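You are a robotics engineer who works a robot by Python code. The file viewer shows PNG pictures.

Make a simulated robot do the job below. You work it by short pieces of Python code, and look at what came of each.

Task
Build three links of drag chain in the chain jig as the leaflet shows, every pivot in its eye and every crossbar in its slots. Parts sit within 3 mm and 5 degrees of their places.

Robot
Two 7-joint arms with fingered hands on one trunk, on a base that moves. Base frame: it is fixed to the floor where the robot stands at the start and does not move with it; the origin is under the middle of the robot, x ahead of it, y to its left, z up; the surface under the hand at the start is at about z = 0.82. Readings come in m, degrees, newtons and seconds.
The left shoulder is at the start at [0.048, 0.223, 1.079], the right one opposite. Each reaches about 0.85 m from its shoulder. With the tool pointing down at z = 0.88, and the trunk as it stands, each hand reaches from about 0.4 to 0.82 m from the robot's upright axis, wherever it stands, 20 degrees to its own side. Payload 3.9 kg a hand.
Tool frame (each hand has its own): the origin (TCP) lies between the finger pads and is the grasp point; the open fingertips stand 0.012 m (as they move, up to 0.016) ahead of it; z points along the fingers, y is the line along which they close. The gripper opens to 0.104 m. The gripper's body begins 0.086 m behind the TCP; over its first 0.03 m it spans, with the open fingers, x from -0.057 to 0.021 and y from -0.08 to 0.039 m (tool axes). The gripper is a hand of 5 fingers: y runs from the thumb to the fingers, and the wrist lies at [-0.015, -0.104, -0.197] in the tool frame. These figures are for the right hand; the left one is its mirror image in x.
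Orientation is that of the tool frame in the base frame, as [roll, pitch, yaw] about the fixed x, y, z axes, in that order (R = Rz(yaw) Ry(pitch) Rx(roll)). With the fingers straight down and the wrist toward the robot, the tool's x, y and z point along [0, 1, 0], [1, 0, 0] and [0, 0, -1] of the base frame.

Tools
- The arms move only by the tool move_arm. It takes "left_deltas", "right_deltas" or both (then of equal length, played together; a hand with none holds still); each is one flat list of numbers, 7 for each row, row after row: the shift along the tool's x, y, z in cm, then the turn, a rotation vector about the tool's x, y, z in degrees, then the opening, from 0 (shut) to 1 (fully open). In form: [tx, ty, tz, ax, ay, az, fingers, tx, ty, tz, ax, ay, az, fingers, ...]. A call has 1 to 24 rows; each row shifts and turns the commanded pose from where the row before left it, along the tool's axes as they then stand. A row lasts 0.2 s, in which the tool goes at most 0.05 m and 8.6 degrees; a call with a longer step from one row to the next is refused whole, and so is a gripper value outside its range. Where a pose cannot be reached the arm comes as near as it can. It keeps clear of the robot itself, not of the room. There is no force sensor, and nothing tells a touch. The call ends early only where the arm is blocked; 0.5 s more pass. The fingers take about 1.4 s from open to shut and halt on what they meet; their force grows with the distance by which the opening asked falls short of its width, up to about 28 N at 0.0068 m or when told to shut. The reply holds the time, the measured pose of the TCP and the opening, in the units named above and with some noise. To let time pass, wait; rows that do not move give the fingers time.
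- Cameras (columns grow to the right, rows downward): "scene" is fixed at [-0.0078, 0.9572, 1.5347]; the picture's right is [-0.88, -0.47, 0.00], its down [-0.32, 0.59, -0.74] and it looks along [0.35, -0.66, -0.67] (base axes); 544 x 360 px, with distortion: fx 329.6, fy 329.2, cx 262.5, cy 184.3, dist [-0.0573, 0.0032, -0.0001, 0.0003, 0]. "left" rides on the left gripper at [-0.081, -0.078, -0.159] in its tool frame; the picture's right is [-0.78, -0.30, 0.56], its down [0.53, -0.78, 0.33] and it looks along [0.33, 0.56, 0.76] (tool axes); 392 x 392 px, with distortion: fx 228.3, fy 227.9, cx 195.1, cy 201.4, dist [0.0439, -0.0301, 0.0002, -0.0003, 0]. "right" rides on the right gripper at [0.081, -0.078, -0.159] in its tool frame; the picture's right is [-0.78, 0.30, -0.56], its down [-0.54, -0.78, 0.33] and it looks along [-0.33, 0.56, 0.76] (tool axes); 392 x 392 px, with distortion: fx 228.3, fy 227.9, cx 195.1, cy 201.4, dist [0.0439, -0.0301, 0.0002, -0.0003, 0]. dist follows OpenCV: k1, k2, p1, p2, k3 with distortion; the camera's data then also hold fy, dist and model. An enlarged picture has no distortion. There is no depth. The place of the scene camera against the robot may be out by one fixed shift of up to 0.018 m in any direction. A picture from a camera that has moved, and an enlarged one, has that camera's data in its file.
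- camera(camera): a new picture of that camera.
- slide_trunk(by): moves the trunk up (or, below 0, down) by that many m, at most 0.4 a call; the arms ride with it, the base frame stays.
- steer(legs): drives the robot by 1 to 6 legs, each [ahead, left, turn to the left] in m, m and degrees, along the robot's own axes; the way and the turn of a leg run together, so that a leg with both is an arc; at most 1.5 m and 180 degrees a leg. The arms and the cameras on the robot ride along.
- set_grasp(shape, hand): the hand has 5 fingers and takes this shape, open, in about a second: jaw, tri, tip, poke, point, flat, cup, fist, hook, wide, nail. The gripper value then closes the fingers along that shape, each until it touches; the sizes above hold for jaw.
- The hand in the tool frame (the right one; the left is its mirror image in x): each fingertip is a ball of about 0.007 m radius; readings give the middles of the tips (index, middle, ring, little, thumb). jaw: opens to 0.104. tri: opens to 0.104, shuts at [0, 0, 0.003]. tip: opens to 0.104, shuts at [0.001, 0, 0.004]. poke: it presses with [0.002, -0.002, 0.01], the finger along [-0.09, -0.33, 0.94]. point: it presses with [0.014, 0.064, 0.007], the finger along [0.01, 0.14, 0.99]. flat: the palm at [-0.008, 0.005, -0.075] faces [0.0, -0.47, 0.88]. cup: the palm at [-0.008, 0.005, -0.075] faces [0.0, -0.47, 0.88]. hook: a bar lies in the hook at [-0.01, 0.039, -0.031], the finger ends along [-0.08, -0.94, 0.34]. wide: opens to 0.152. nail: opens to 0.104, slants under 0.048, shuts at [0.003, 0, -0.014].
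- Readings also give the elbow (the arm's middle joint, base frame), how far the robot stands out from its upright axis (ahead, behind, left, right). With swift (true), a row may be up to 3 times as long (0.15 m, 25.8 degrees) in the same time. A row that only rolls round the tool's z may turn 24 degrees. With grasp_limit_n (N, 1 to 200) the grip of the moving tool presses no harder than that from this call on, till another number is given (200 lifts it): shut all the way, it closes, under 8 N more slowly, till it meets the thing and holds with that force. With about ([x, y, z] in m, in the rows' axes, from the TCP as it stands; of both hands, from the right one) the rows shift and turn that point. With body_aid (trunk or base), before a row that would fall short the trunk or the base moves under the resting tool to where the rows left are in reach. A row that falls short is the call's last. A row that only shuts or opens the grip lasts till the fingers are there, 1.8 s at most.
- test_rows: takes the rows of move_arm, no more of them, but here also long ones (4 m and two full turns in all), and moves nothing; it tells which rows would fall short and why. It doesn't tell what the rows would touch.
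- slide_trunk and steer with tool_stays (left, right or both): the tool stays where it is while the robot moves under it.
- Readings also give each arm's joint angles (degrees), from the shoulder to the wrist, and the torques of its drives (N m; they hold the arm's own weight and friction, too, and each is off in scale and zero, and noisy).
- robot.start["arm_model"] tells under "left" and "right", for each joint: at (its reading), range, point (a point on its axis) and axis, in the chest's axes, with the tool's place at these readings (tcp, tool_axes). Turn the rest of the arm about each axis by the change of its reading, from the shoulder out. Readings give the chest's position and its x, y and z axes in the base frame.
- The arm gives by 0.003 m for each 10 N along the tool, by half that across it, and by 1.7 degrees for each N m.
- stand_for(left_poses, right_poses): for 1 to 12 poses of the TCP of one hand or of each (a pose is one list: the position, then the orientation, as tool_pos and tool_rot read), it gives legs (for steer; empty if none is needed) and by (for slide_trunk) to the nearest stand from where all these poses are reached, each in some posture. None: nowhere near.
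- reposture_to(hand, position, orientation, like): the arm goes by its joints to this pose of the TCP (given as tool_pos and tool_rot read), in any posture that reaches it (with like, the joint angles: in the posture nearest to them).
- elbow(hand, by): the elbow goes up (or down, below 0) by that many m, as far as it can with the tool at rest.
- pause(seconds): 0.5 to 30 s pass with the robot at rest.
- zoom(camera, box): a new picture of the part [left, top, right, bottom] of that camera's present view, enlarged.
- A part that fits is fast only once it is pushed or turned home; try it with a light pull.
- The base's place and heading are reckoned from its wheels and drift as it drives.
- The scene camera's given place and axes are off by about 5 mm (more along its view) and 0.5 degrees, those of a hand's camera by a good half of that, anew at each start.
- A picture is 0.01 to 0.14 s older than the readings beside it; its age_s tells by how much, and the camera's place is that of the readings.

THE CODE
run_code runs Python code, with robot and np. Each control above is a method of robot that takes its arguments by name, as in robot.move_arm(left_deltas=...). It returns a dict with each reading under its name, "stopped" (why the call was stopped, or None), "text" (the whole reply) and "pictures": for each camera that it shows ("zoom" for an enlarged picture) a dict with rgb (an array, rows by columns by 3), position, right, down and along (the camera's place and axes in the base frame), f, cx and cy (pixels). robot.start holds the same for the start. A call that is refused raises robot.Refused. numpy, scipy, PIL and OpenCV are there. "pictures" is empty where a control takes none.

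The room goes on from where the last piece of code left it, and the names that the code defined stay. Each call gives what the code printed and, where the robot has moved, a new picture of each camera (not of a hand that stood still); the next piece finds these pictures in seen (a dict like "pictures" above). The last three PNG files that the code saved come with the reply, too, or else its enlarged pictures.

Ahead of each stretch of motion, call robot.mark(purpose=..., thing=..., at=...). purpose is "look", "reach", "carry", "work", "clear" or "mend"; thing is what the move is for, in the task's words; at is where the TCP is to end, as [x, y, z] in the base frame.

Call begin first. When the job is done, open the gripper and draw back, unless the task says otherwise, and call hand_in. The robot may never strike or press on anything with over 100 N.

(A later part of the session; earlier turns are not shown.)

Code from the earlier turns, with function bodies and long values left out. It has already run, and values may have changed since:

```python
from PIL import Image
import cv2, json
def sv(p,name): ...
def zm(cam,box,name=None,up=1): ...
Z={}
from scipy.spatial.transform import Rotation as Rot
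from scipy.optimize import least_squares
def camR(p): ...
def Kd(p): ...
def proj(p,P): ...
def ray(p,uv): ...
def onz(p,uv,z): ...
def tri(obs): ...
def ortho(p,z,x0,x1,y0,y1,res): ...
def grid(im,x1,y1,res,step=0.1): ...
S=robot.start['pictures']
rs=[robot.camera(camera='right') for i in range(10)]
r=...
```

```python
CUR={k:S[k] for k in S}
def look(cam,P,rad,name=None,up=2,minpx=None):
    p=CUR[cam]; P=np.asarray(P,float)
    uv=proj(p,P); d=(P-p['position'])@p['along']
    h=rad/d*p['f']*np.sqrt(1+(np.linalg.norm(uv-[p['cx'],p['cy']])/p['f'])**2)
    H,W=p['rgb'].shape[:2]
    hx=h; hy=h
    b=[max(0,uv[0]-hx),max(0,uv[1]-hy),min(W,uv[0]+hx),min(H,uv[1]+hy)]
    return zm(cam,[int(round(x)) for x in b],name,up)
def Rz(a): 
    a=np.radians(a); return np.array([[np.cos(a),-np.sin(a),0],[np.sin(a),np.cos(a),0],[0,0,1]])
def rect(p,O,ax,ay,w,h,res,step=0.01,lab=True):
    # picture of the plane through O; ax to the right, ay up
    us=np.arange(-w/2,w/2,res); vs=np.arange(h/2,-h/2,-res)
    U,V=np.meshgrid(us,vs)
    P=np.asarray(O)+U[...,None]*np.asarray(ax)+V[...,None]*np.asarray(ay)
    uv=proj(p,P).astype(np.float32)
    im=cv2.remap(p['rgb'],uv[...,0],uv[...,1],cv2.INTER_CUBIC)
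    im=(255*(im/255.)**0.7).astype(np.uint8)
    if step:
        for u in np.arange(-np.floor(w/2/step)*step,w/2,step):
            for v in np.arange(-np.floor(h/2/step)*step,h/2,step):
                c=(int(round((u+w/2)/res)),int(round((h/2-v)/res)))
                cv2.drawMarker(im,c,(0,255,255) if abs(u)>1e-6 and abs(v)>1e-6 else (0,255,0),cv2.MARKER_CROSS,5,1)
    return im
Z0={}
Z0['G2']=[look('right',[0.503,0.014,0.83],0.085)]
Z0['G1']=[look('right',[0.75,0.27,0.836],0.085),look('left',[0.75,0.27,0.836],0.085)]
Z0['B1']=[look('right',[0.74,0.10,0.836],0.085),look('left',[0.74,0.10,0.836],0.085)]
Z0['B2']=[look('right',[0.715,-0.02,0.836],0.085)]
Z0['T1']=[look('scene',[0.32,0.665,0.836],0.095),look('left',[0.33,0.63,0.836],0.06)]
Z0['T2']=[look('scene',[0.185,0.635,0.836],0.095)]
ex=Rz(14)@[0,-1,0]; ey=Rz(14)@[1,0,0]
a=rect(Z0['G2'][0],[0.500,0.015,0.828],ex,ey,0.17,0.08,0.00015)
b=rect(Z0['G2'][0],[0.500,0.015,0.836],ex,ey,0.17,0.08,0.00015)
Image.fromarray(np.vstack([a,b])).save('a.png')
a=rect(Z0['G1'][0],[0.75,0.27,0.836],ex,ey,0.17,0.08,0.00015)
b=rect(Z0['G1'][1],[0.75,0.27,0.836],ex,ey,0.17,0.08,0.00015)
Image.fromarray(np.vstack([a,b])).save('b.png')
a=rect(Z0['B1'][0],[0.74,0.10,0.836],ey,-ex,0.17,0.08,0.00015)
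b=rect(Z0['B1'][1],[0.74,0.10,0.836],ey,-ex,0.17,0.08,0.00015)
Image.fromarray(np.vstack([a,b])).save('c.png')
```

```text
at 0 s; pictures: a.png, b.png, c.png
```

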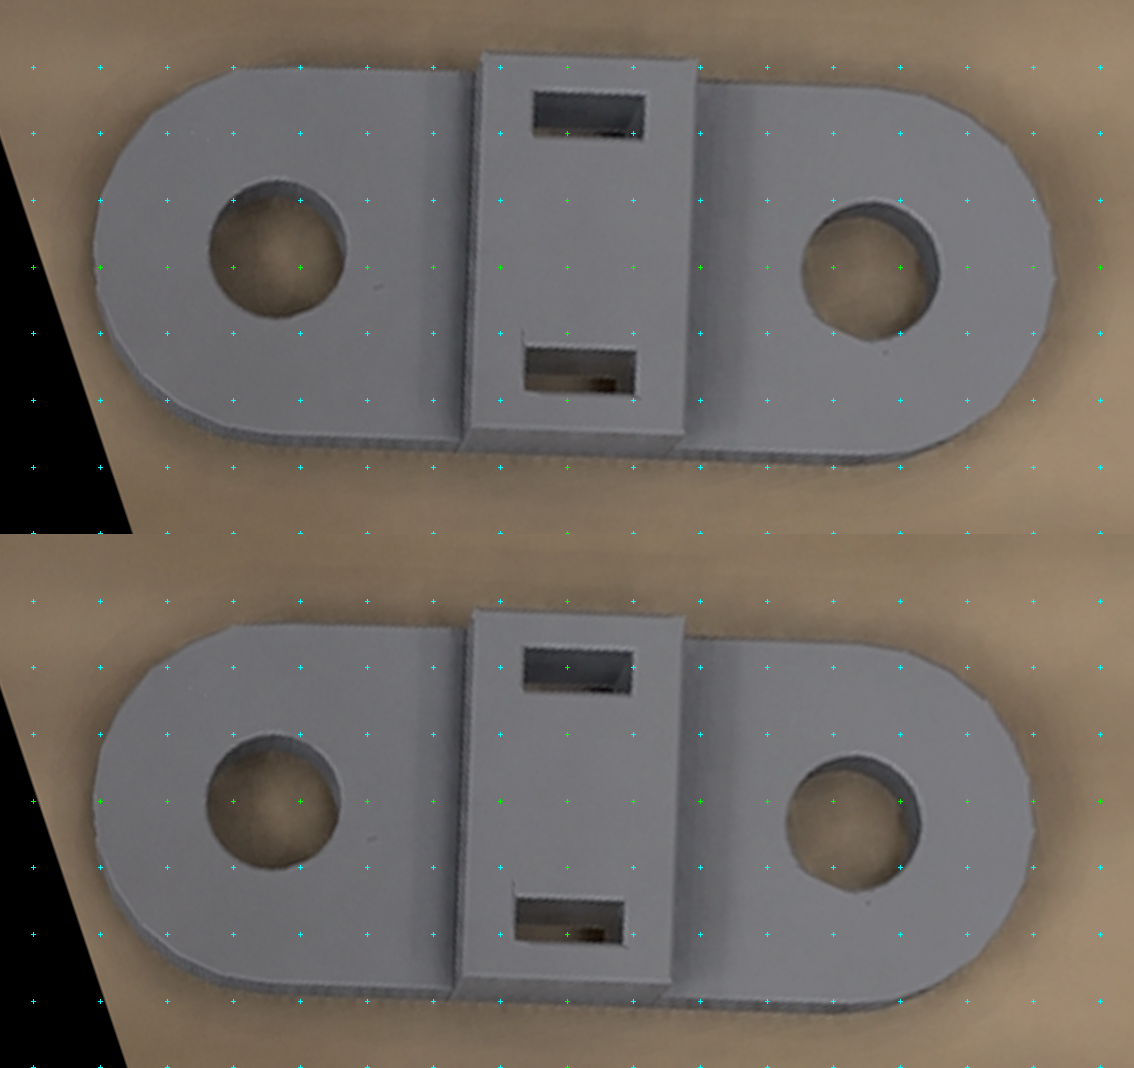

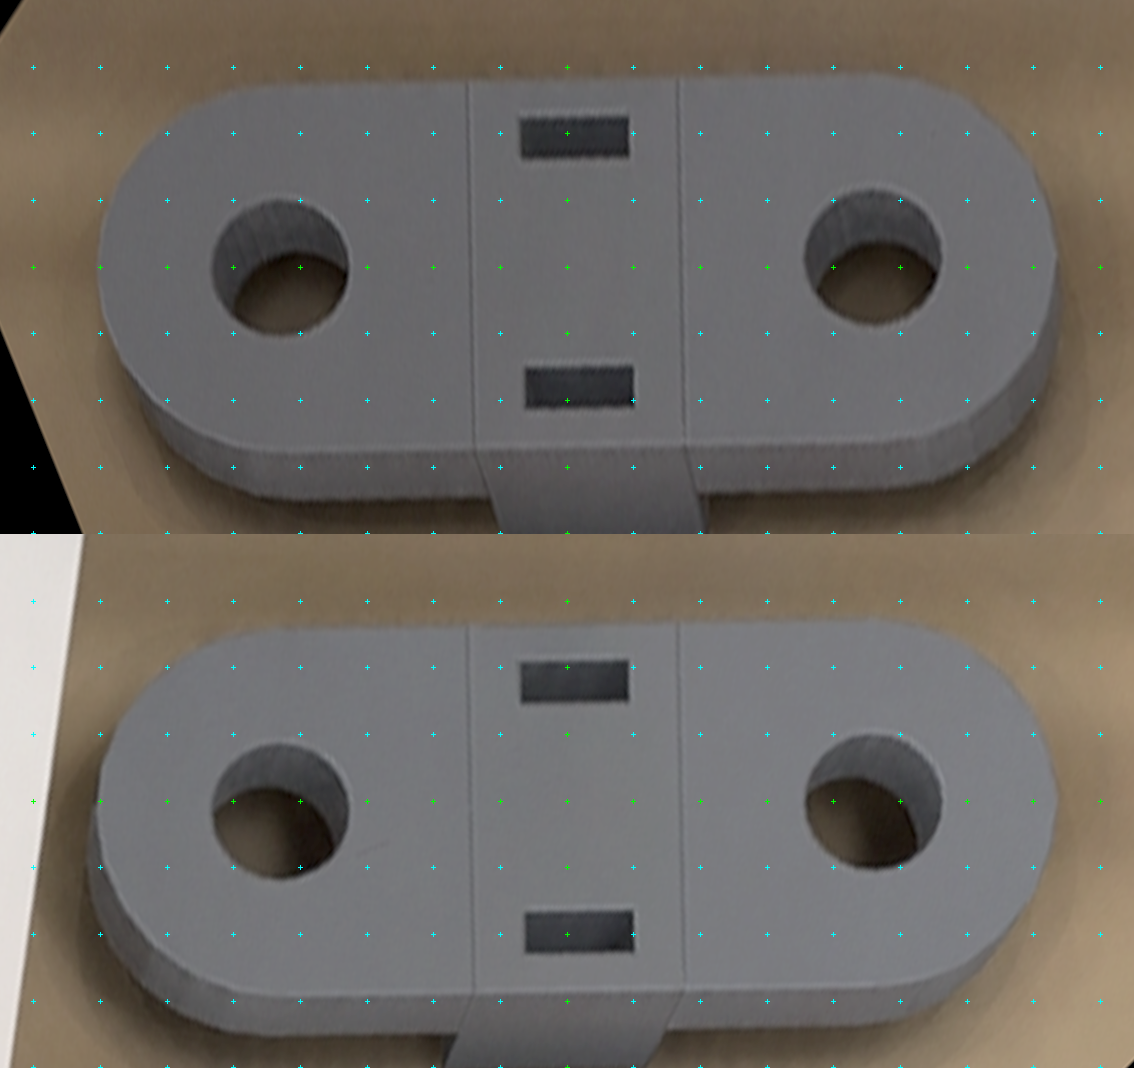

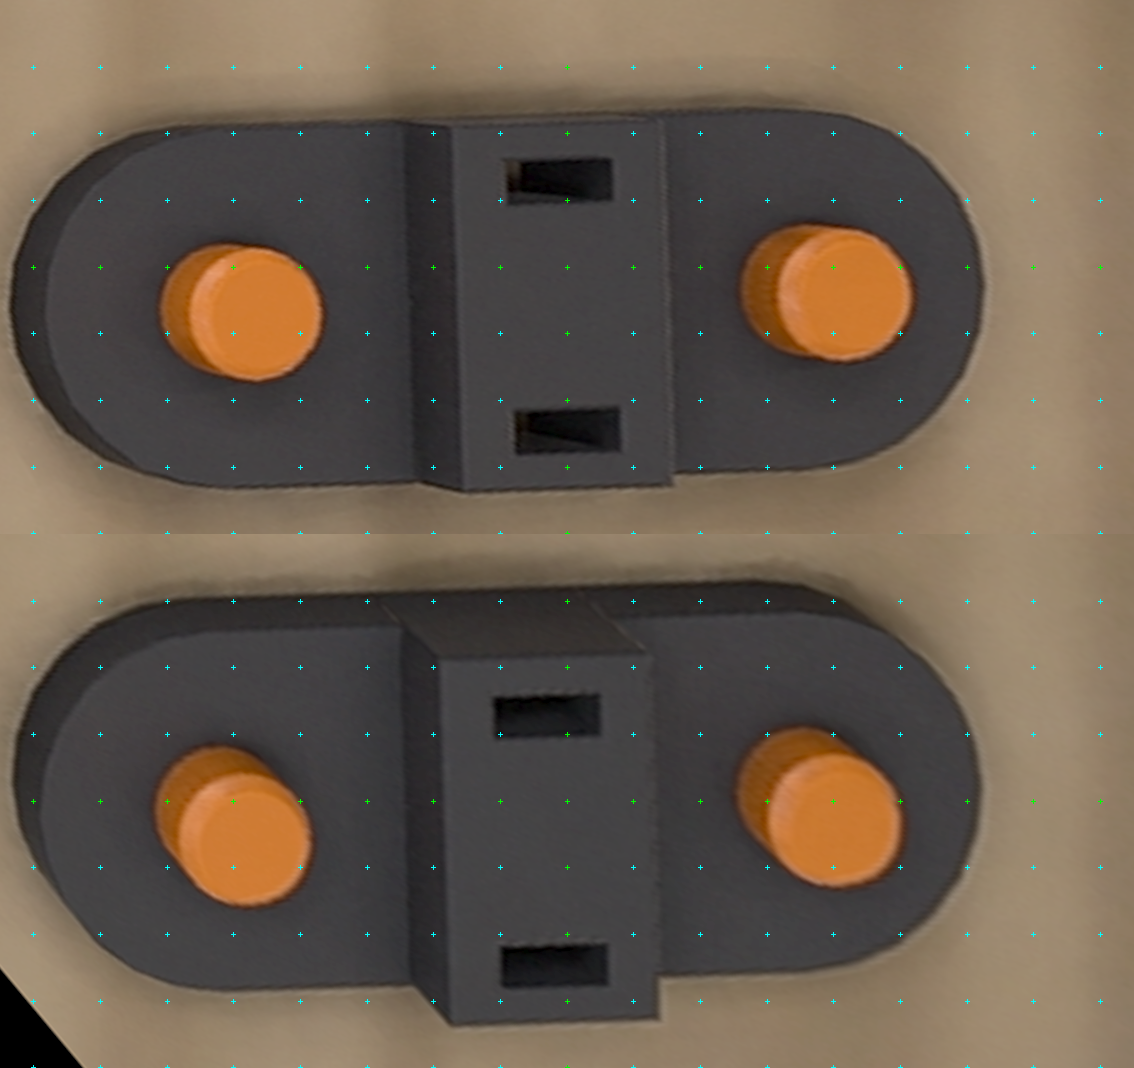

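```python
Z0['bar5']=[zm('left',[345,120,392,185],'a.png',2.5)]
Z0['bar6']=[zm('right',[0,115,66,190],'b.png',2.5)]
Z0['jigR']=[zm('right',[0,235,110,355],'c.png',2.5)]
```

```text
at 0 s; pictures: a.png, b.png, c.png
```

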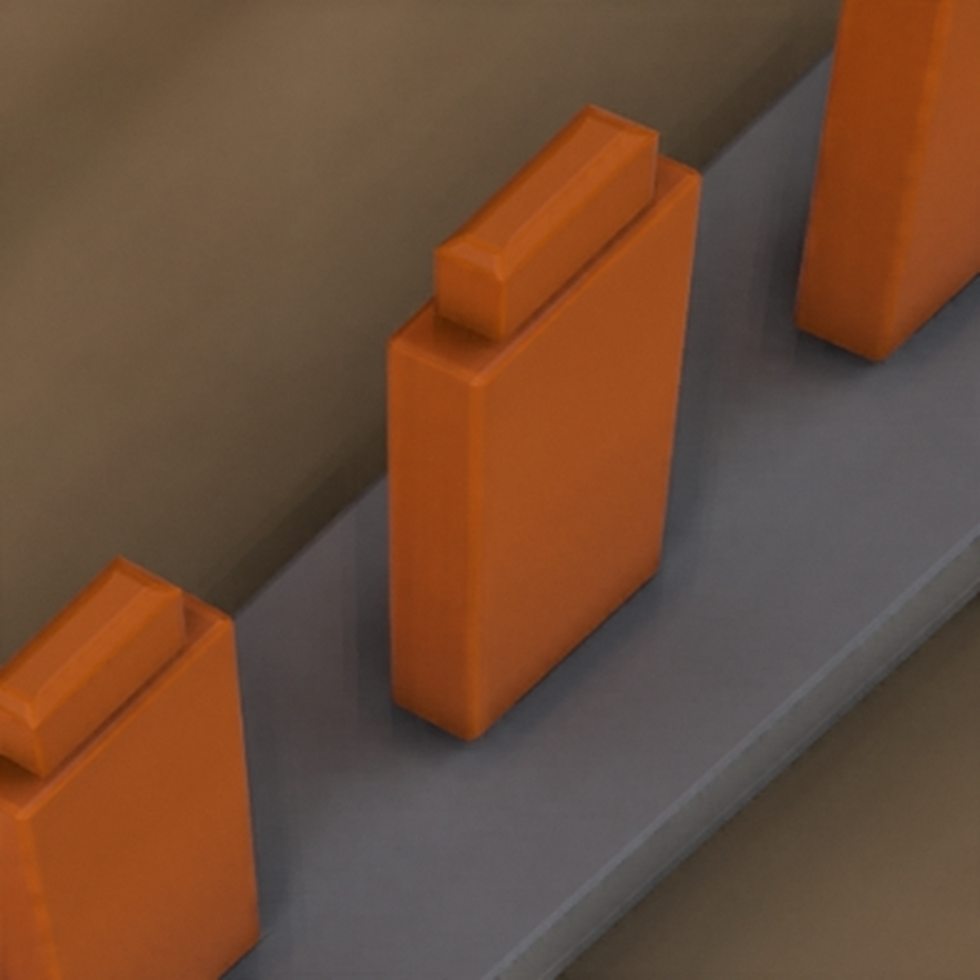

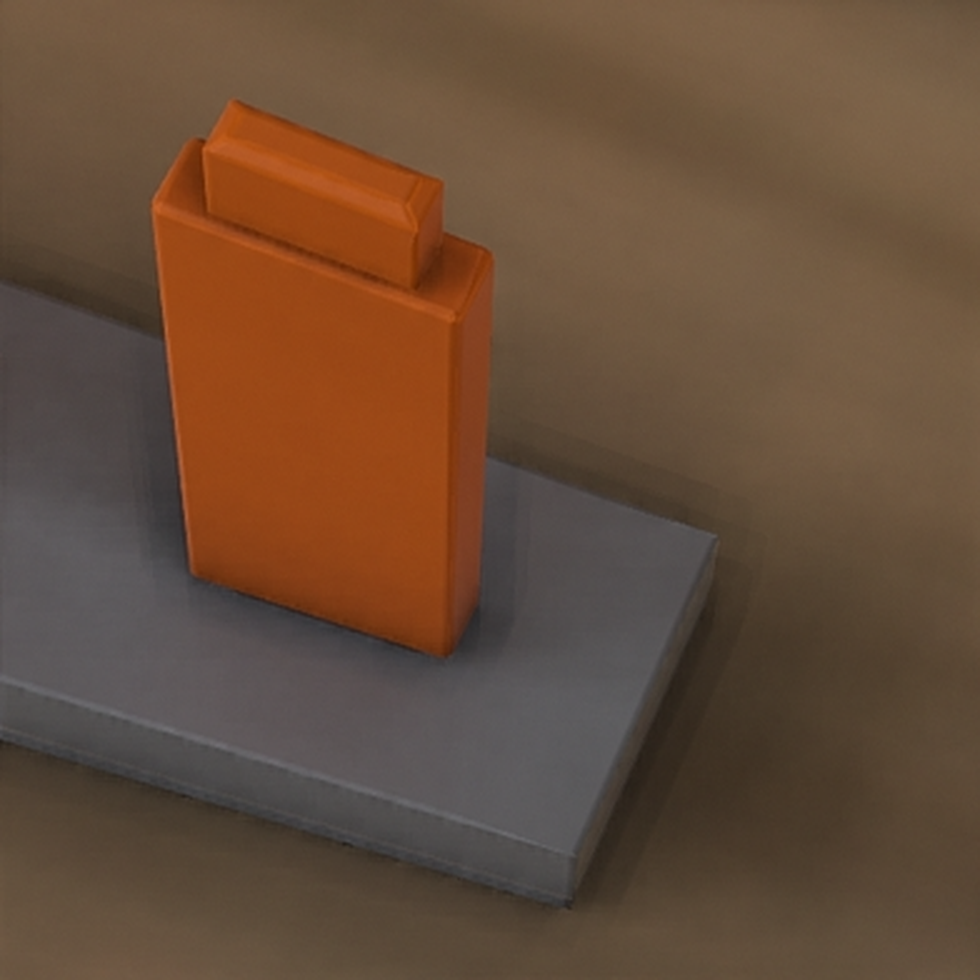

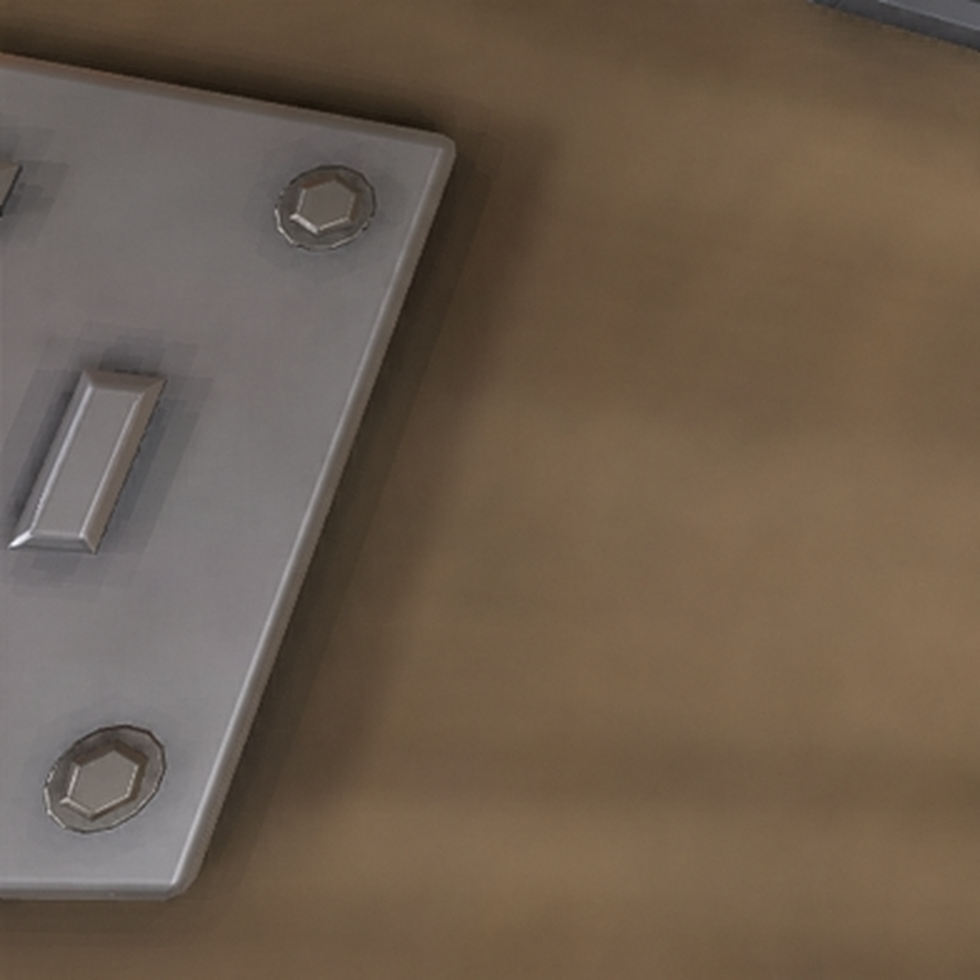

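```python
Z0['rackS']=[zm('scene',[185,140,275,220],'a.png',2)]
Z0['jigS']=[zm('scene',[230,140,320,245],'b.png',2)]
p=zm('scene',[250,100,544,360],'c.png',2)
```

```text
at 0 s; pictures: a.png, b.png, c.png
```

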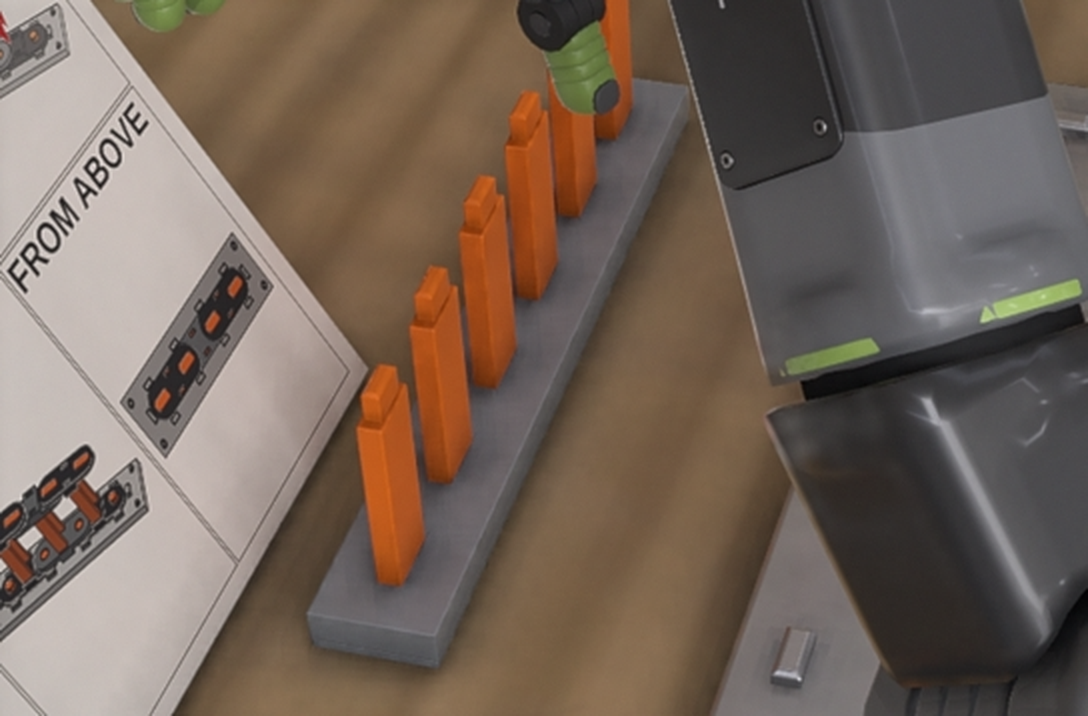

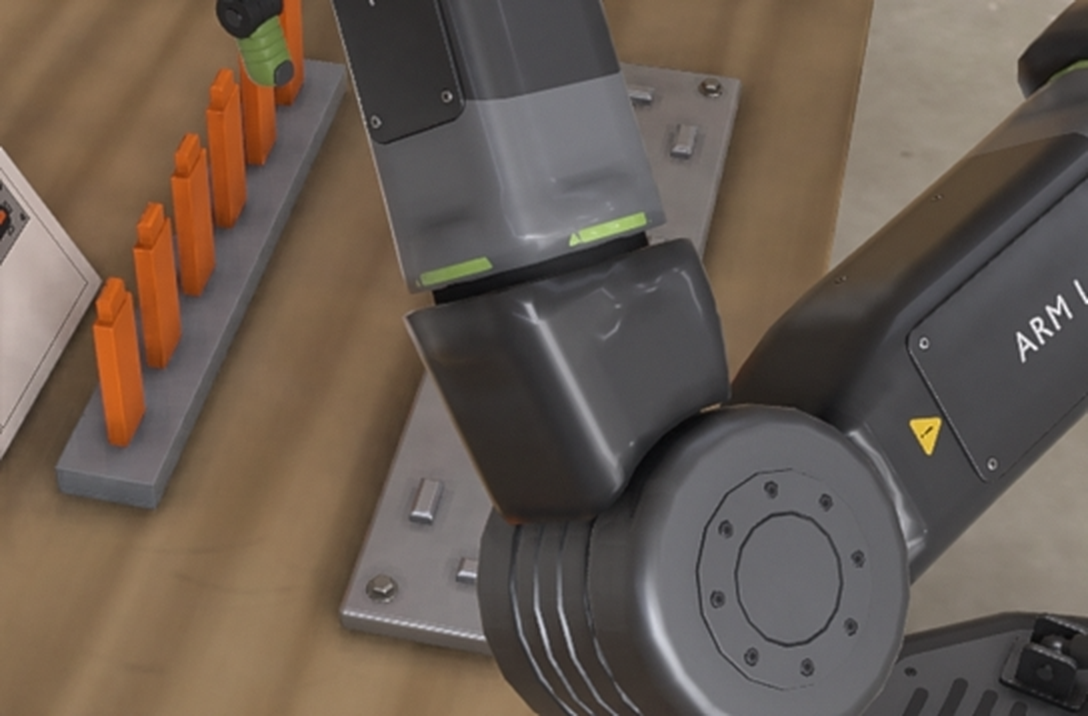

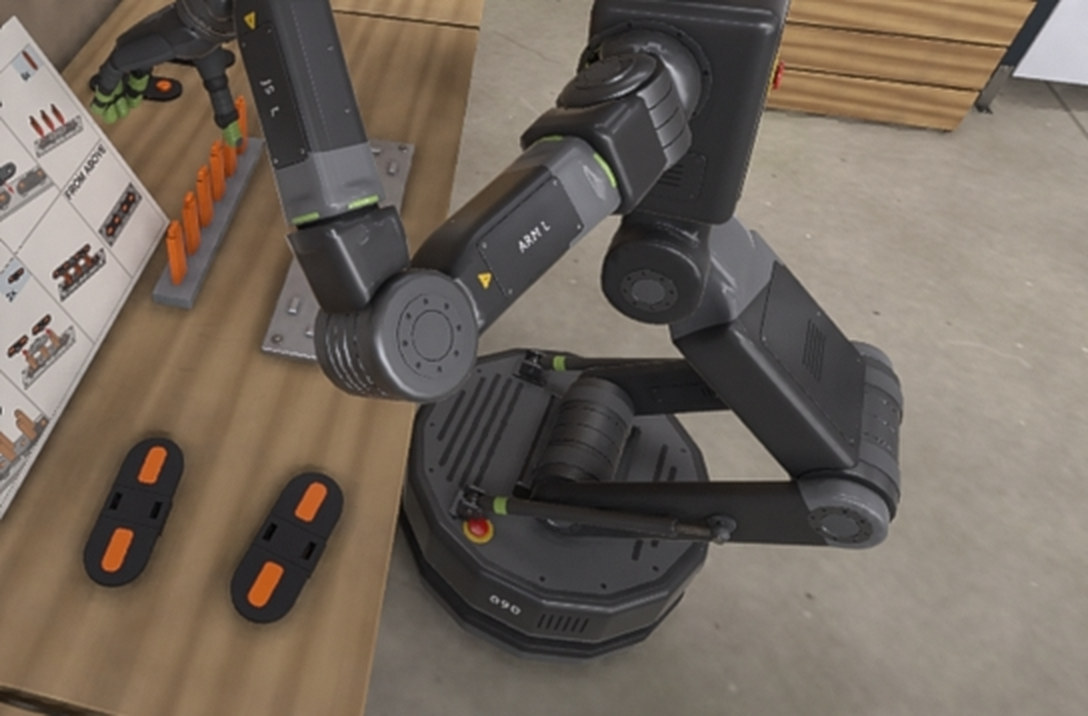

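```python
from scipy.ndimage import map_coordinates, gaussian_filter
def T(R=np.eye(3),p=(0,0,0)):
    M=np.eye(4); M[:3,:3]=R; M[:3,3]=p; return M
def Tv(v): return T(Rot.from_rotvec(v[3:6]).as_matrix(),v[:3])
def ap(M,P): return np.asarray(P)@M[:3,:3].T+M[:3,3]
inv=np.linalg.inv
def seg(a,b,n,m=0.12):
    a=np.array(a,float);b=np.array(b,float); t=np.linspace(m,1-m,n)[:,None]
    return np.c_[a+(b-a)*t,np.tile((b-a)/np.linalg.norm(b-a),(n,1))]
def arc(cx,cy,z,r,a0,a1,n):
    a=np.radians(a0+(a1-a0)*(np.arange(n)+.5)/n)
    return np.c_[cx+r*np.cos(a),cy+r*np.sin(a),np.full(n,z),-np.sin(a),np.cos(a),np.zeros(n)]
def rectE(cx,cy,z,a,b,na,nb):
    return [seg([cx-a,cy-b,z],[cx+a,cy-b,z],na),seg([cx-a,cy+b,z],[cx+a,cy+b,z],na),seg([cx-a,cy-b,z],[cx-a,cy+b,z],nb),seg([cx+a,cy-b,z],[cx+a,cy+b,z],nb)]
def boxS(cx,cy,a,b,z0,z1):
    return np.array([[1,0,0,cx+a],[-1,0,0,a-cx],[0,1,0,cy+b],[0,-1,0,b-cy],[0,0,1,z1],[0,0,-1,-z0]],float)
def stadS(h,r,z0,z1,cx=0):
    a=np.radians(np.arange(0,360,10)); n=np.c_[np.cos(a),np.sin(a),0*a]
    return np.vstack([np.c_[n,r+h*abs(n[:,0])+cx*n[:,0]],[[0,0,1,z1],[0,0,-1,-z0]]])
D=dict(P=.045,W=.028,te=.007,tb=.0145,bl=.016,sl=.0083,sw=.0033,sv=.019,re=.0104,rp=.010,tp=.013,
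       bw=.0125,bt=.0045,bh=.06,tw=.008,tt=.003,th=.0065)
def plate(kind,D,up):
    # kind 'B' (pivots) or 'G' (eyes). z=0 is the flat face. up=+1: boss up; up=-1: boss down (flat face on top)
    P,W,te,tb,bl=D['P'],D['W'],D['te'],D['tb'],D['bl']; E=[]
    for z in (0,te):
        for s in (1,-1):
            E.append(arc(s*P,0,z,W*0.996,90-s*90-90,90-s*90+90,26))
            for q in (1,-1): E.append(seg([s*bl,q*W,z],[s*P,q*W,z],8))
    for q in (1,-1):
        E+= [seg([-bl,q*W,0],[bl,q*W,0],8),seg([-bl,q*W,tb],[bl,q*W,tb],8)]
        E+= [seg([q*bl,-W,tb],[q*bl,W,tb],14)]
        for s in (1,-1): E.append(seg([s*bl,q*W,te],[s*bl,q*W,tb],3,.25))
        E+=rectE(0,q*D['sv'],tb if up>0 else 0,D['sl'],D['sw'],8,4)
    Sx=[stadS(P,W*0.996,0,te),boxS(0,0,bl,W,0,tb)]
    for s in (1,-1):
        if kind=='G': E.append(arc(s*P,0,te if up>0 else 0,D['re'],0,360,30))
        else:
            E.append(arc(s*P,0,te,D['rp'],0,360,30)); E.append(arc(s*P,0,D['tp'],D['rp'],0,360,30)); Sx.append(stadS(0,D['rp'],0,D['tp'],s*P))
    E=np.vstack(E)
    if up<0:
        E=E*[1,1,-1,1,1,-1]; Sx=[x*[1,1,-1,1] for x in Sx]
    return E,Sx
def bar(D,low=True):
    # z=0 at the lower shoulder; x along the width
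    bw,bt,bh,tw,tt,th=[D[k] for k in ('bw','bt','bh','tw','tt','th')]
    E=rectE(0,0,0,bw,bt,10,4)+rectE(0,0,bh,bw,bt,10,4)+rectE(0,0,bh+th,tw,tt,8,4)
    Sx=[boxS(0,0,bw,bt,0,bh),boxS(0,0,tw,tt,0,bh+th)]
    for s in (1,-1):
        for q in (1,-1):
            E.append(seg([s*bw,q*bt,0],[s*bw,q*bt,bh],24,.05)); E.append(seg([s*tw,q*tt,bh],[s*tw,q*tt,bh+th],3,.25))
            if low: E.append(seg([s*tw,q*tt,0],[s*tw,q*tt,-th],3,.25))
    if low: E+=rectE(0,0,-th,tw,tt,8,4); Sx.append(boxS(0,0,tw,tt,-th,0))
    return np.vstack(E),Sx
def hidden(P,C,Sx,eps=0.0003):
    # P, C in the solid's frame
    d=C-P; L=np.linalg.norm(d,axis=1,keepdims=True); d=d/L
    hid=np.zeros(len(P),bool)
    for H in Sx:
        num=(H[:,3]-eps)[None]-P@H[:,:3].T; den=d@H[:,:3].T
        with np.errstate(divide='ignore',invalid='ignore'): t=num/den
        tin=np.where(den<-1e-9,t,-np.inf).max(1); tout=np.where(den>1e-9,t,np.inf).min(1)
        par=((abs(den)<=1e-9)&(num<0)).any(1)
        hid|=(np.maximum(tin,0)<np.minimum(tout,L[:,0]))&~par
    return hid
def prep(p):
    if 'g' not in p:
        g=(p['rgb'].astype(np.float32)/255.)**0.6*255
        p['g']=np.stack([gaussian_filter(g[...,i],0.9) for i in range(3)])
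    return p['g']
def search(p,uv,n,w,mask=None):
    g=prep(p); H,W=g.shape[1:]
    s=np.arange(-w-1,w+1.01,0.5)
    X=uv[:,0,None]+n[:,0,None]*s; Y=uv[:,1,None]+n[:,1,None]*s
    v=0
    for o in (-1.5,0,1.5):
        v=v+np.stack([map_coordinates(g[i],[Y+o*n[:,0,None],X-o*n[:,1,None]],order=1,mode='nearest') for i in range(3)])/3
    G=np.linalg.norm(v[:,:,2:]-v[:,:,:-2],axis=0); s=s[1:-1]
    pk=np.zeros_like(G,bool); pk[:,1:-1]=(G[:,1:-1]>=G[:,2:])&(G[:,1:-1]>G[:,:-2])
    sc=np.where(pk,np.minimum(G,15)*np.exp(-0.5*(s/(0.7*w))**2),0)
    i=np.clip(sc.argmax(1),1,len(s)-2); k=np.arange(len(i))
    a,b,c=G[k,i-1],G[k,i],G[k,i+1]
    off=s[i]+0.5*np.clip(0.5*(a-c)/np.where(abs(a-2*b+c)<1e-6,-1,a-2*b+c),-1,1)
    ok=(sc[k,i]>0)&(b>2.0)&(X.min(1)>2)&(X.max(1)<W-3)&(Y.min(1)>2)&(Y.max(1)<H-3)
    if mask is not None:
        ok&=map_coordinates(mask.astype(np.float32),[uv[:,1],uv[:,0]],order=0,mode='nearest')<0.5
    return uv+n*off[:,None],ok,b
def match(p,E,Sx,M,wmm,occ=(),mask=None):
    P=ap(M,E[:,:3]); Tn=E[:,3:]@M[:3,:3].T
    vis=~hidden(E[:,:3],ap(inv(M),p['position']),Sx)
    for Mo,So in occ: vis&=~hidden(ap(inv(Mo),P),ap(inv(Mo),p['position']),So)
    uv=proj(p,P); t=proj(p,P+Tn*1e-4)-uv; tl=np.linalg.norm(t,axis=1); t/=np.maximum(tl,1e-9)[:,None]; n=np.c_[-t[:,1],t[:,0]]
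    dist=np.mean((P-p['position'])@p['along']); pxm=p['f']/dist/1000
    q,ok,b=search(p,uv,n,max(2.5,round(wmm*pxm)),mask)
    ok&=vis
    return dict(i=np.where(ok)[0],q=q[ok],n=n[ok],w=np.sqrt(np.minimum(b[ok],12)/12),pxm=pxm,vis=vis)
def resid(p,E,M,m):
    return ((proj(p,ap(M,E[m['i'],:3]))-m['q'])*m['n']).sum(1)*m['w']
def draw(p,E,Sx,M,name=None,up=2,m=None,im=None,occ=()):
    if im is None:
        im=cv2.resize((255*(p['rgb']/255.)**0.7).astype(np.uint8),None,fx=up,fy=up,interpolation=cv2.INTER_CUBIC)
    vis=~hidden(E[:,:3],ap(inv(M),p['position']),Sx); P=ap(M,E[:,:3])
    for Mo,So in occ: vis&=~hidden(ap(inv(Mo),P),ap(inv(Mo),p['position']),So)
    for u in proj(p,P[vis]):
        cv2.circle(im,(int(((u[0]+.5)*up-.5)*16),int(((u[1]+.5)*up-.5)*16)),20,(0,255,255),-1,cv2.LINE_AA,4)
    if name: Image.fromarray(im).save(name)
    return im
def flat(x,y,z,yaw): return T(Rz(yaw),[x,y,z])
def gfit(x0,build,wins=(3,2,1,0.7,0.5),prior=None,scale=None,verbose=True):
    # build(x) -> list of (pic,E,Sx,M[,occ[,mask]])
    x=np.array(x0,float)
    for w in wins:
        B=build(x); ms=[match(b[0],b[1],b[2],b[3],w,*b[4:]) for b in B]
        def f(x):
            r=[resid(b[0],b[1],b[3],m) for b,m in zip(build(x),ms)]
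            if prior is not None: r.append(prior(x))
            return np.concatenate(r)
        s=least_squares(f,x,loss='soft_l1' if w>1.2 else 'cauchy',f_scale=0.7,x_scale=scale if scale is not None else 'jac',max_nfev=25); x=s.x
    if verbose:
        print('fit:',[(len(m['i']),int(m['vis'].sum()),round(float(np.median(abs(resid(b[0],b[1],b[3],m))))/m['pxm'],3) if len(m['i']) else None) for b,m in zip(build(x),ms)])
    return x
# dims from single views, table height fixed for scale via the pitch 0.09
keys=['W','te','tb','bl','sl','sw','sv','re']
def bG(x):
    d=dict(D); d.update(zip(keys,x[8:]))
    E,Sx=plate('G',d,1); E2,S2=plate('G',d,-1)
    return [(Z0['G2'][0],E,Sx,flat(*x[:4])),(Z0['G1'][0],E2,S2,flat(*x[4:8]))]
x=gfit([0.501,0.0135,0.817,-76-2,0.752,0.269,0.832,-76+1]+[D[k] for k in keys],bG,wins=(2,2,1.5,1,.7,.5))
print(x[:8],dict(zip(keys,np.round(x[8:]*1000,2))))
B=bG(x); draw(*B[0],'a.png',2.5); draw(*B[1],'b.png',2.5)
```

```text
fit: [(290, 290, np.float64(0.107)), (171, 265, np.float64(0.301))]
[  0.5029   0.0138   0.818  -78.0996   0.7504   0.2698   0.8308 -75.9288] {'W': np.float64(27.98), 'te': np.float64(5.25), 'tb': np.float64(12.78), 'bl': np.float64(15.96), 'sl': np.float64(8.3), 'sw': np.float64(3.29), 'sv': np.float64(18.99), 're': np.float64(10.45)}
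at 0 s; pictures: a.png, b.png
```

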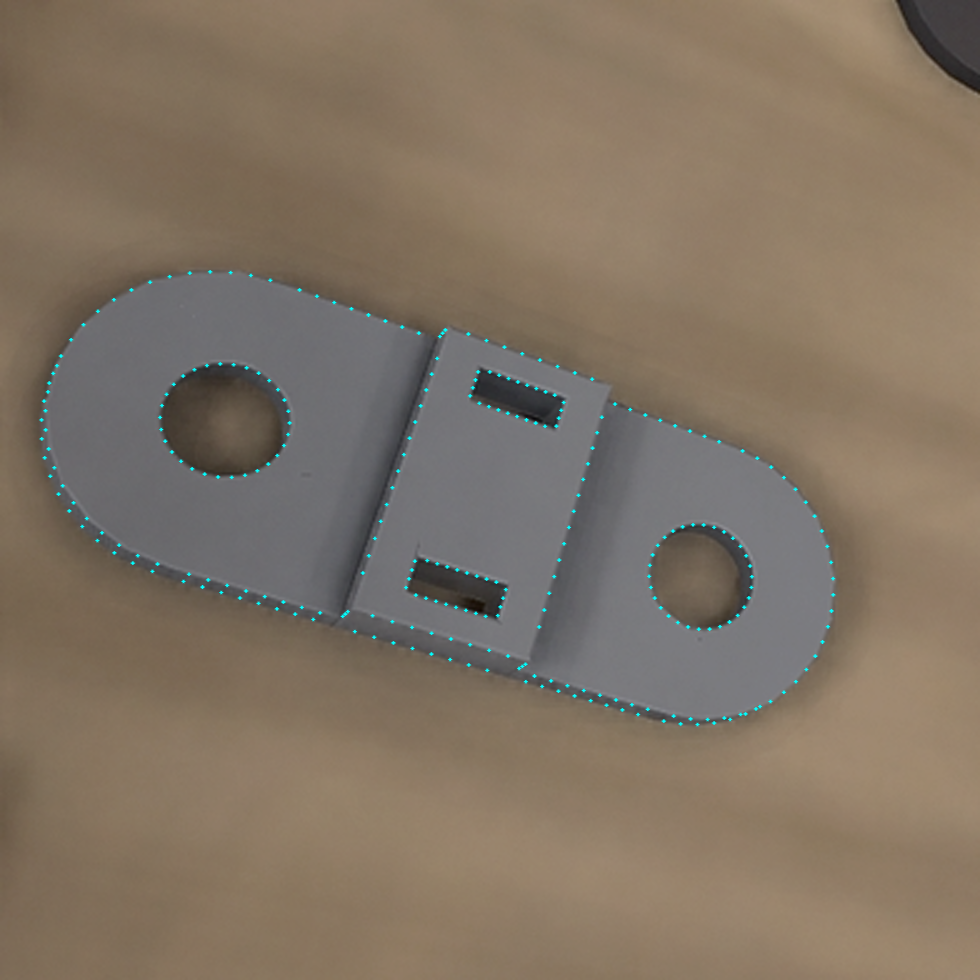

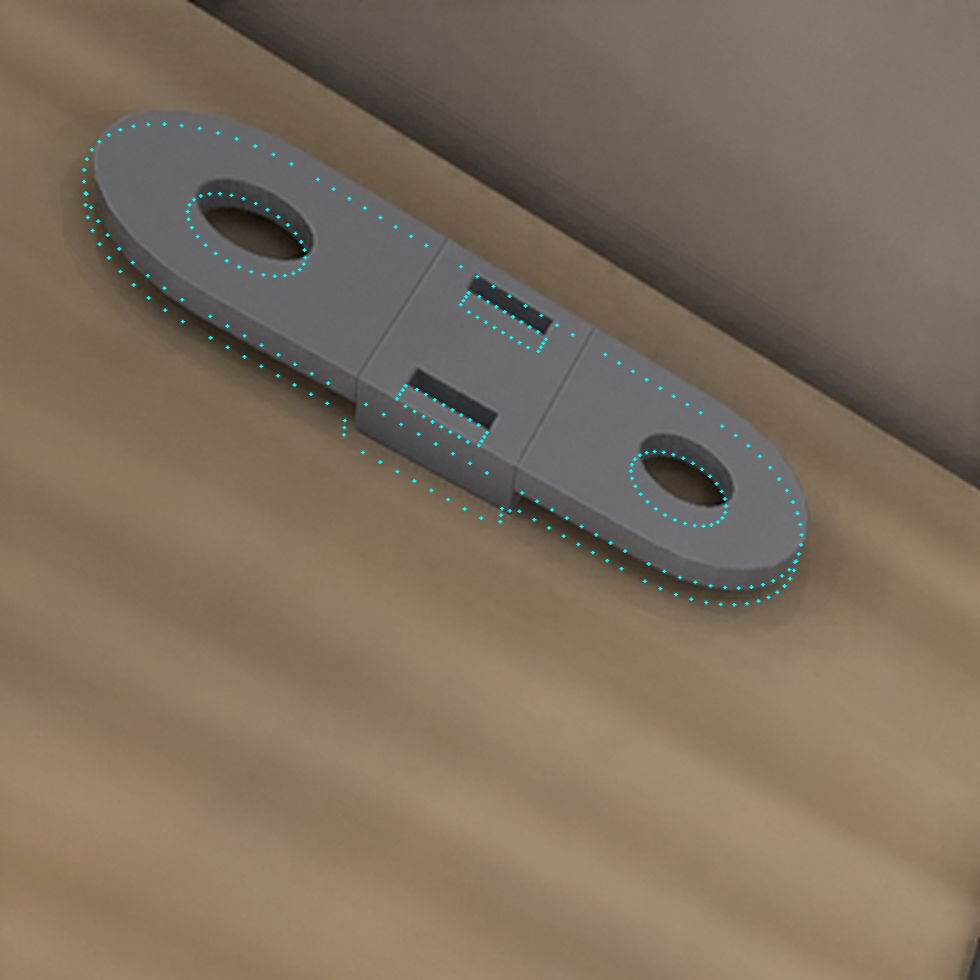

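```python
def recenter(pfrom,P,z):  # same ray, other height
    return onz(pfrom,proj(pfrom,np.array(P,float)),z)
ex=Rz(14)@[0,-1,0]; ey=Rz(14)@[1,0,0]
g1r=recenter(Z0['G1'][0],np.array([0.75,0.27,0.836])+ex*0.0015+ey*0.0008,0.831)
g1l=recenter(Z0['G1'][1],np.array([0.75,0.27,0.836])+ex*0.0015+ey*(-0.0008),0.831)
b1r=recenter(Z0['B1'][0],np.array([0.74,0.10,0.836])+ey*(-0.0008)+ex*(0.0058),0.831)
b1l=recenter(Z0['B1'][1],np.array([0.74,0.10,0.836])+ey*(-0.0025)+ex*(0.0058),0.831)
D.update(te=.006,tb=.013,tp=.0115,re=.01045)
keys=['te','tb','tp','rp']
def bG(x):
    d=dict(D); d.update(zip(keys,x[20:]))
    E,Sx=plate('G',d,1); E2,S2=plate('G',d,-1); E3,S3=plate('B',d,1)
    return [(Z0['G2'][0],E,Sx,flat(*x[:4])),(Z0['G1'][0],E2,S2,flat(*x[4:8])),(Z0['G1'][1],E2,S2,flat(*x[8:12])),(Z0['B1'][0],E3,S3,flat(*x[12:16])),(Z0['B1'][1],E3,S3,flat(*x[16:20]))]
x=gfit([0.5029,0.0138,0.818,-78.1,*g1r,-75,*g1l,-75,*(b1r-[0,0,.013]),16,*(b1l-[0,0,.013]),16]+[D[k] for k in keys],bG,wins=(2,2,1.5,1,.7,.5))
print(x[:20].reshape(-1,4),dict(zip(keys,np.round(x[20:]*1000,2))))
B=bG(x); draw(*B[1],'a.png',2.5); draw(*B[3],'b.png',2.5); draw(*B[4],'c.png',2.5)
```

```text
fit: [(290, 290, np.float64(0.086)), (265, 265, np.float64(0.112)), (264, 264, np.float64(0.083)), (328, 328, np.float64(0.079)), (328, 328, np.float64(0.092))]
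[[  0.5031   0.0137   0.8163 -78.0871]
 [  0.7564   0.2718   0.8309 -74.9846]
 [  0.755    0.2675   0.8307 -75.0536]
 [  0.746    0.0947   0.8173  15.923 ]
 [  0.7445   0.0903   0.8168  15.8705]] {'te': np.float64(6.65), 'tb': np.float64(13.9), 'tp': np.float64(11.83), 'rp': np.float64(9.97)}
at 0 s; pictures: a.png, b.png, c.png
```

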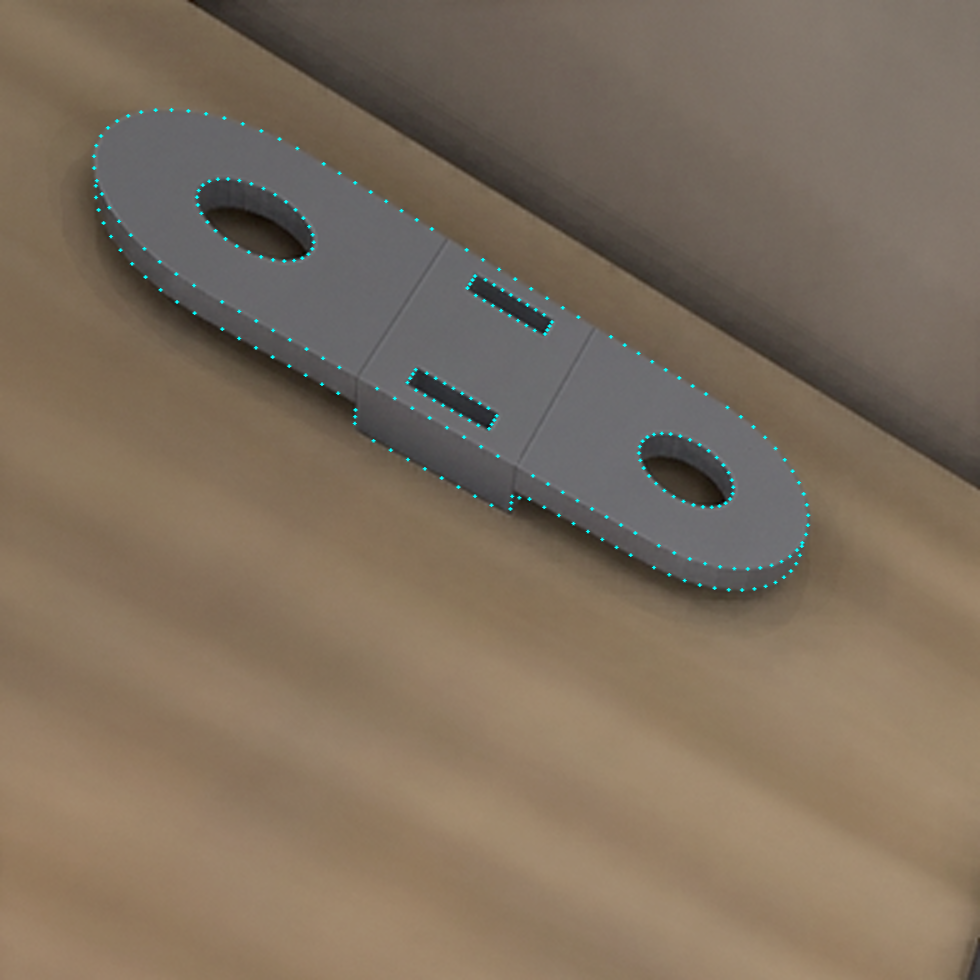

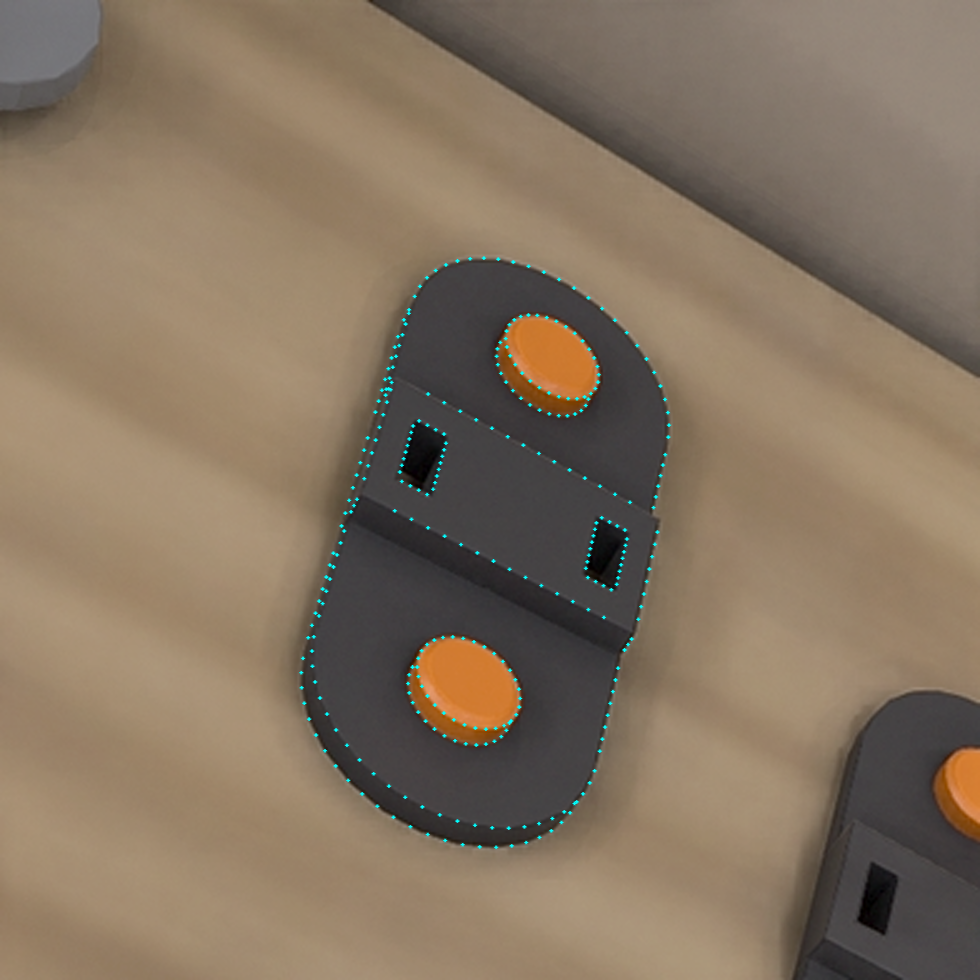

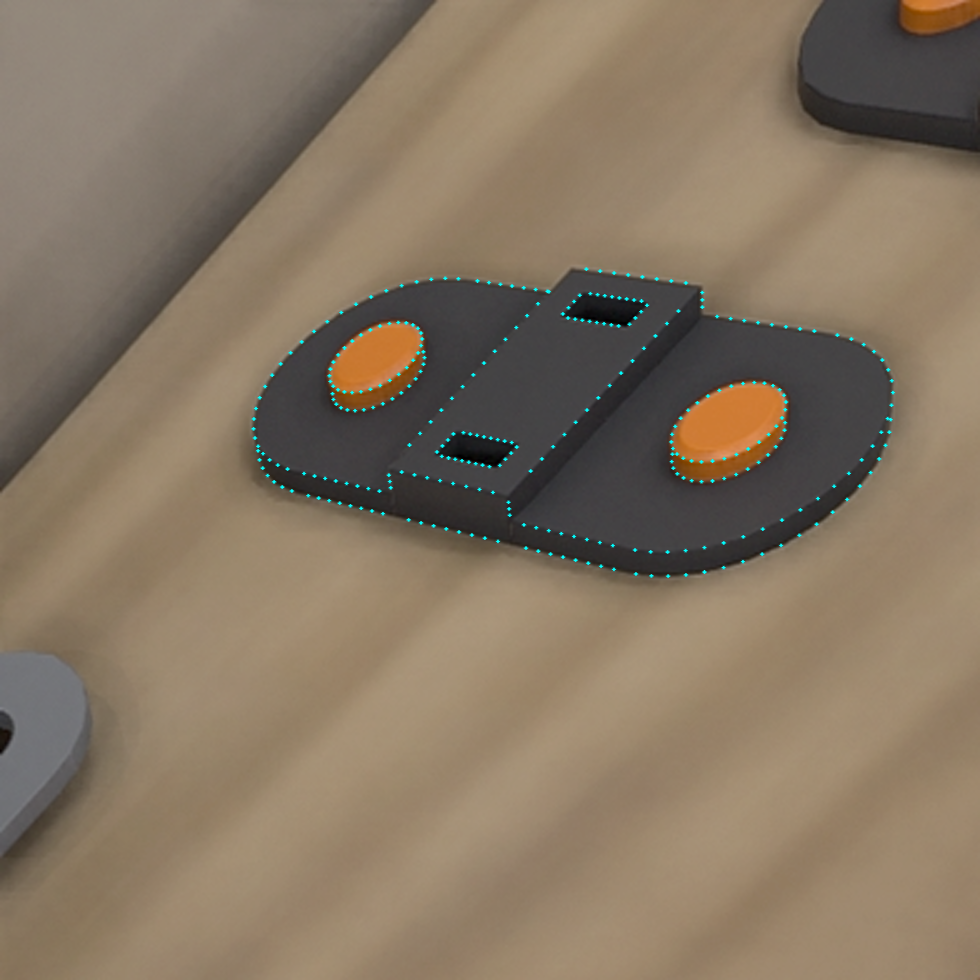

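```python
D.update(te=.0067,tb=.014,tp=.0118,rp=.010)
p=Z0['bar6'][0]
k=1/2.5
def px(u,v,up=2.5): return [(u+.5)/up-.5,(v+.5)/up-.5]
for z in (0.826,0.827,0.829):
    a=onz(p,[px(190,575),px(448,657),px(480,610),px(718,537),px(575,853)],z); print(z,a,np.linalg.norm(a[0]-a[1]),np.linalg.norm(a[1]-a[2]),np.linalg.norm(a[3]-a[4]))
print(onz(p,[px(570,907)],0.817))
p5=Z0['bar5'][0]
a=onz(p5,[px(395,700),px(472,741),px(660,570)],0.827); print(a,np.linalg.norm(a[0]-a[1]),np.linalg.norm(a[1]-a[2]))
def hgt(p,uv,xy):
    v=ray(p,uv)[0]; t=np.dot(np.array(xy)-p['position'][:2],v[:2])/np.dot(v[:2],v[:2]); return p['position']+v*t
print(hgt(p5,px(480,382),a[1][:2]))
a=onz(p,px(448,657),0.827); print(hgt(p,px(455,317),a[:2]))
print(hgt(p,px(570,907),onz(p,px(575,853),0.827)[:2]))
```

```text
0.826 [[0.5086 0.1802 0.826 ]
 [0.5152 0.1571 0.826 ]
 [0.522  0.1582 0.826 ]
 [0.5453 0.146  0.826 ]
 [0.5026 0.1345 0.826 ]] 0.023945768413115968 0.006883207910464627 0.044241927737254175
0.827 [[0.5082 0.1798 0.827 ]
 [0.5148 0.1569 0.827 ]
 [0.5216 0.1579 0.827 ]
 [0.5448 0.1457 0.827 ]
 [0.5022 0.1343 0.827 ]] 0.023881878956304062 0.006864842894694954 0.0441238863078591
0.829 [[0.5074 0.1792 0.829 ]
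 [0.514  0.1563 0.829 ]
 [0.5207 0.1574 0.829 ]
 [0.5438 0.1452 0.829 ]
 [0.5014 0.1339 0.829 ]] 0.02375410004268013 0.006828112863155708 0.04388780344906917
[0.5001 0.1331 0.817 ]
[[0.5012 0.2222 0.827 ]
 [0.4932 0.2199 0.827 ]
 [0.4991 0.1973 0.827 ]] 0.008284140200367758 0.02336249361996976
[0.4932 0.2199 0.8979]
[0.5147 0.157  0.8978]
[0.5022 0.1342 0.8114]
at 0 s; pictures: none, as the robot has not moved
```

```python
D.update(bw=.012,bt=.004,bh=.070,th=.007)
keys=['bw','bt','bh','th','tt']
def bB(x):
    d=dict(D); d.update(zip(keys,x[6:]))
    E,Sx=bar(d,False)
    return [(Z0['bar6'][0],E,Sx,flat(x[0],x[1],0.829,x[2])),(Z0['bar5'][0],E,Sx,flat(x[3],x[4],0.829,x[5]))]
x=gfit([0.5146,0.1688,-75,0.4995,0.2095,-75]+[D[k] for k in keys],bB,wins=(1.5,1.5,1,.7,.5,.4))
print(x[:6],dict(zip(keys,np.round(x[6:]*1000,2))))
B=bB(x); draw(*B[0],'a.png',2.5); draw(*B[1],'b.png',2.5)
jl=zm('left',[285,270,392,392]); 
a=rect(jl,[0.30,0.37,0.829],ex,ey,0.18,0.13,0.0002); b=rect(Z0['jigR'][0],[0.36,0.08,0.829],ex,ey,0.1,0.13,0.0002)
Image.fromarray(np.hstack([a,b])).save('c.png')
```

```text
fit: [(134, 139, np.float64(0.073)), (132, 137, np.float64(0.058))]
[  0.5147   0.1688 -77.3963   0.4997   0.2103 -73.6652] {'bw': np.float64(11.88), 'bt': np.float64(4.4), 'bh': np.float64(72.07), 'th': np.float64(8.6), 'tt': np.float64(2.83)}
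at 0 s; pictures: a.png, b.png, c.png
```

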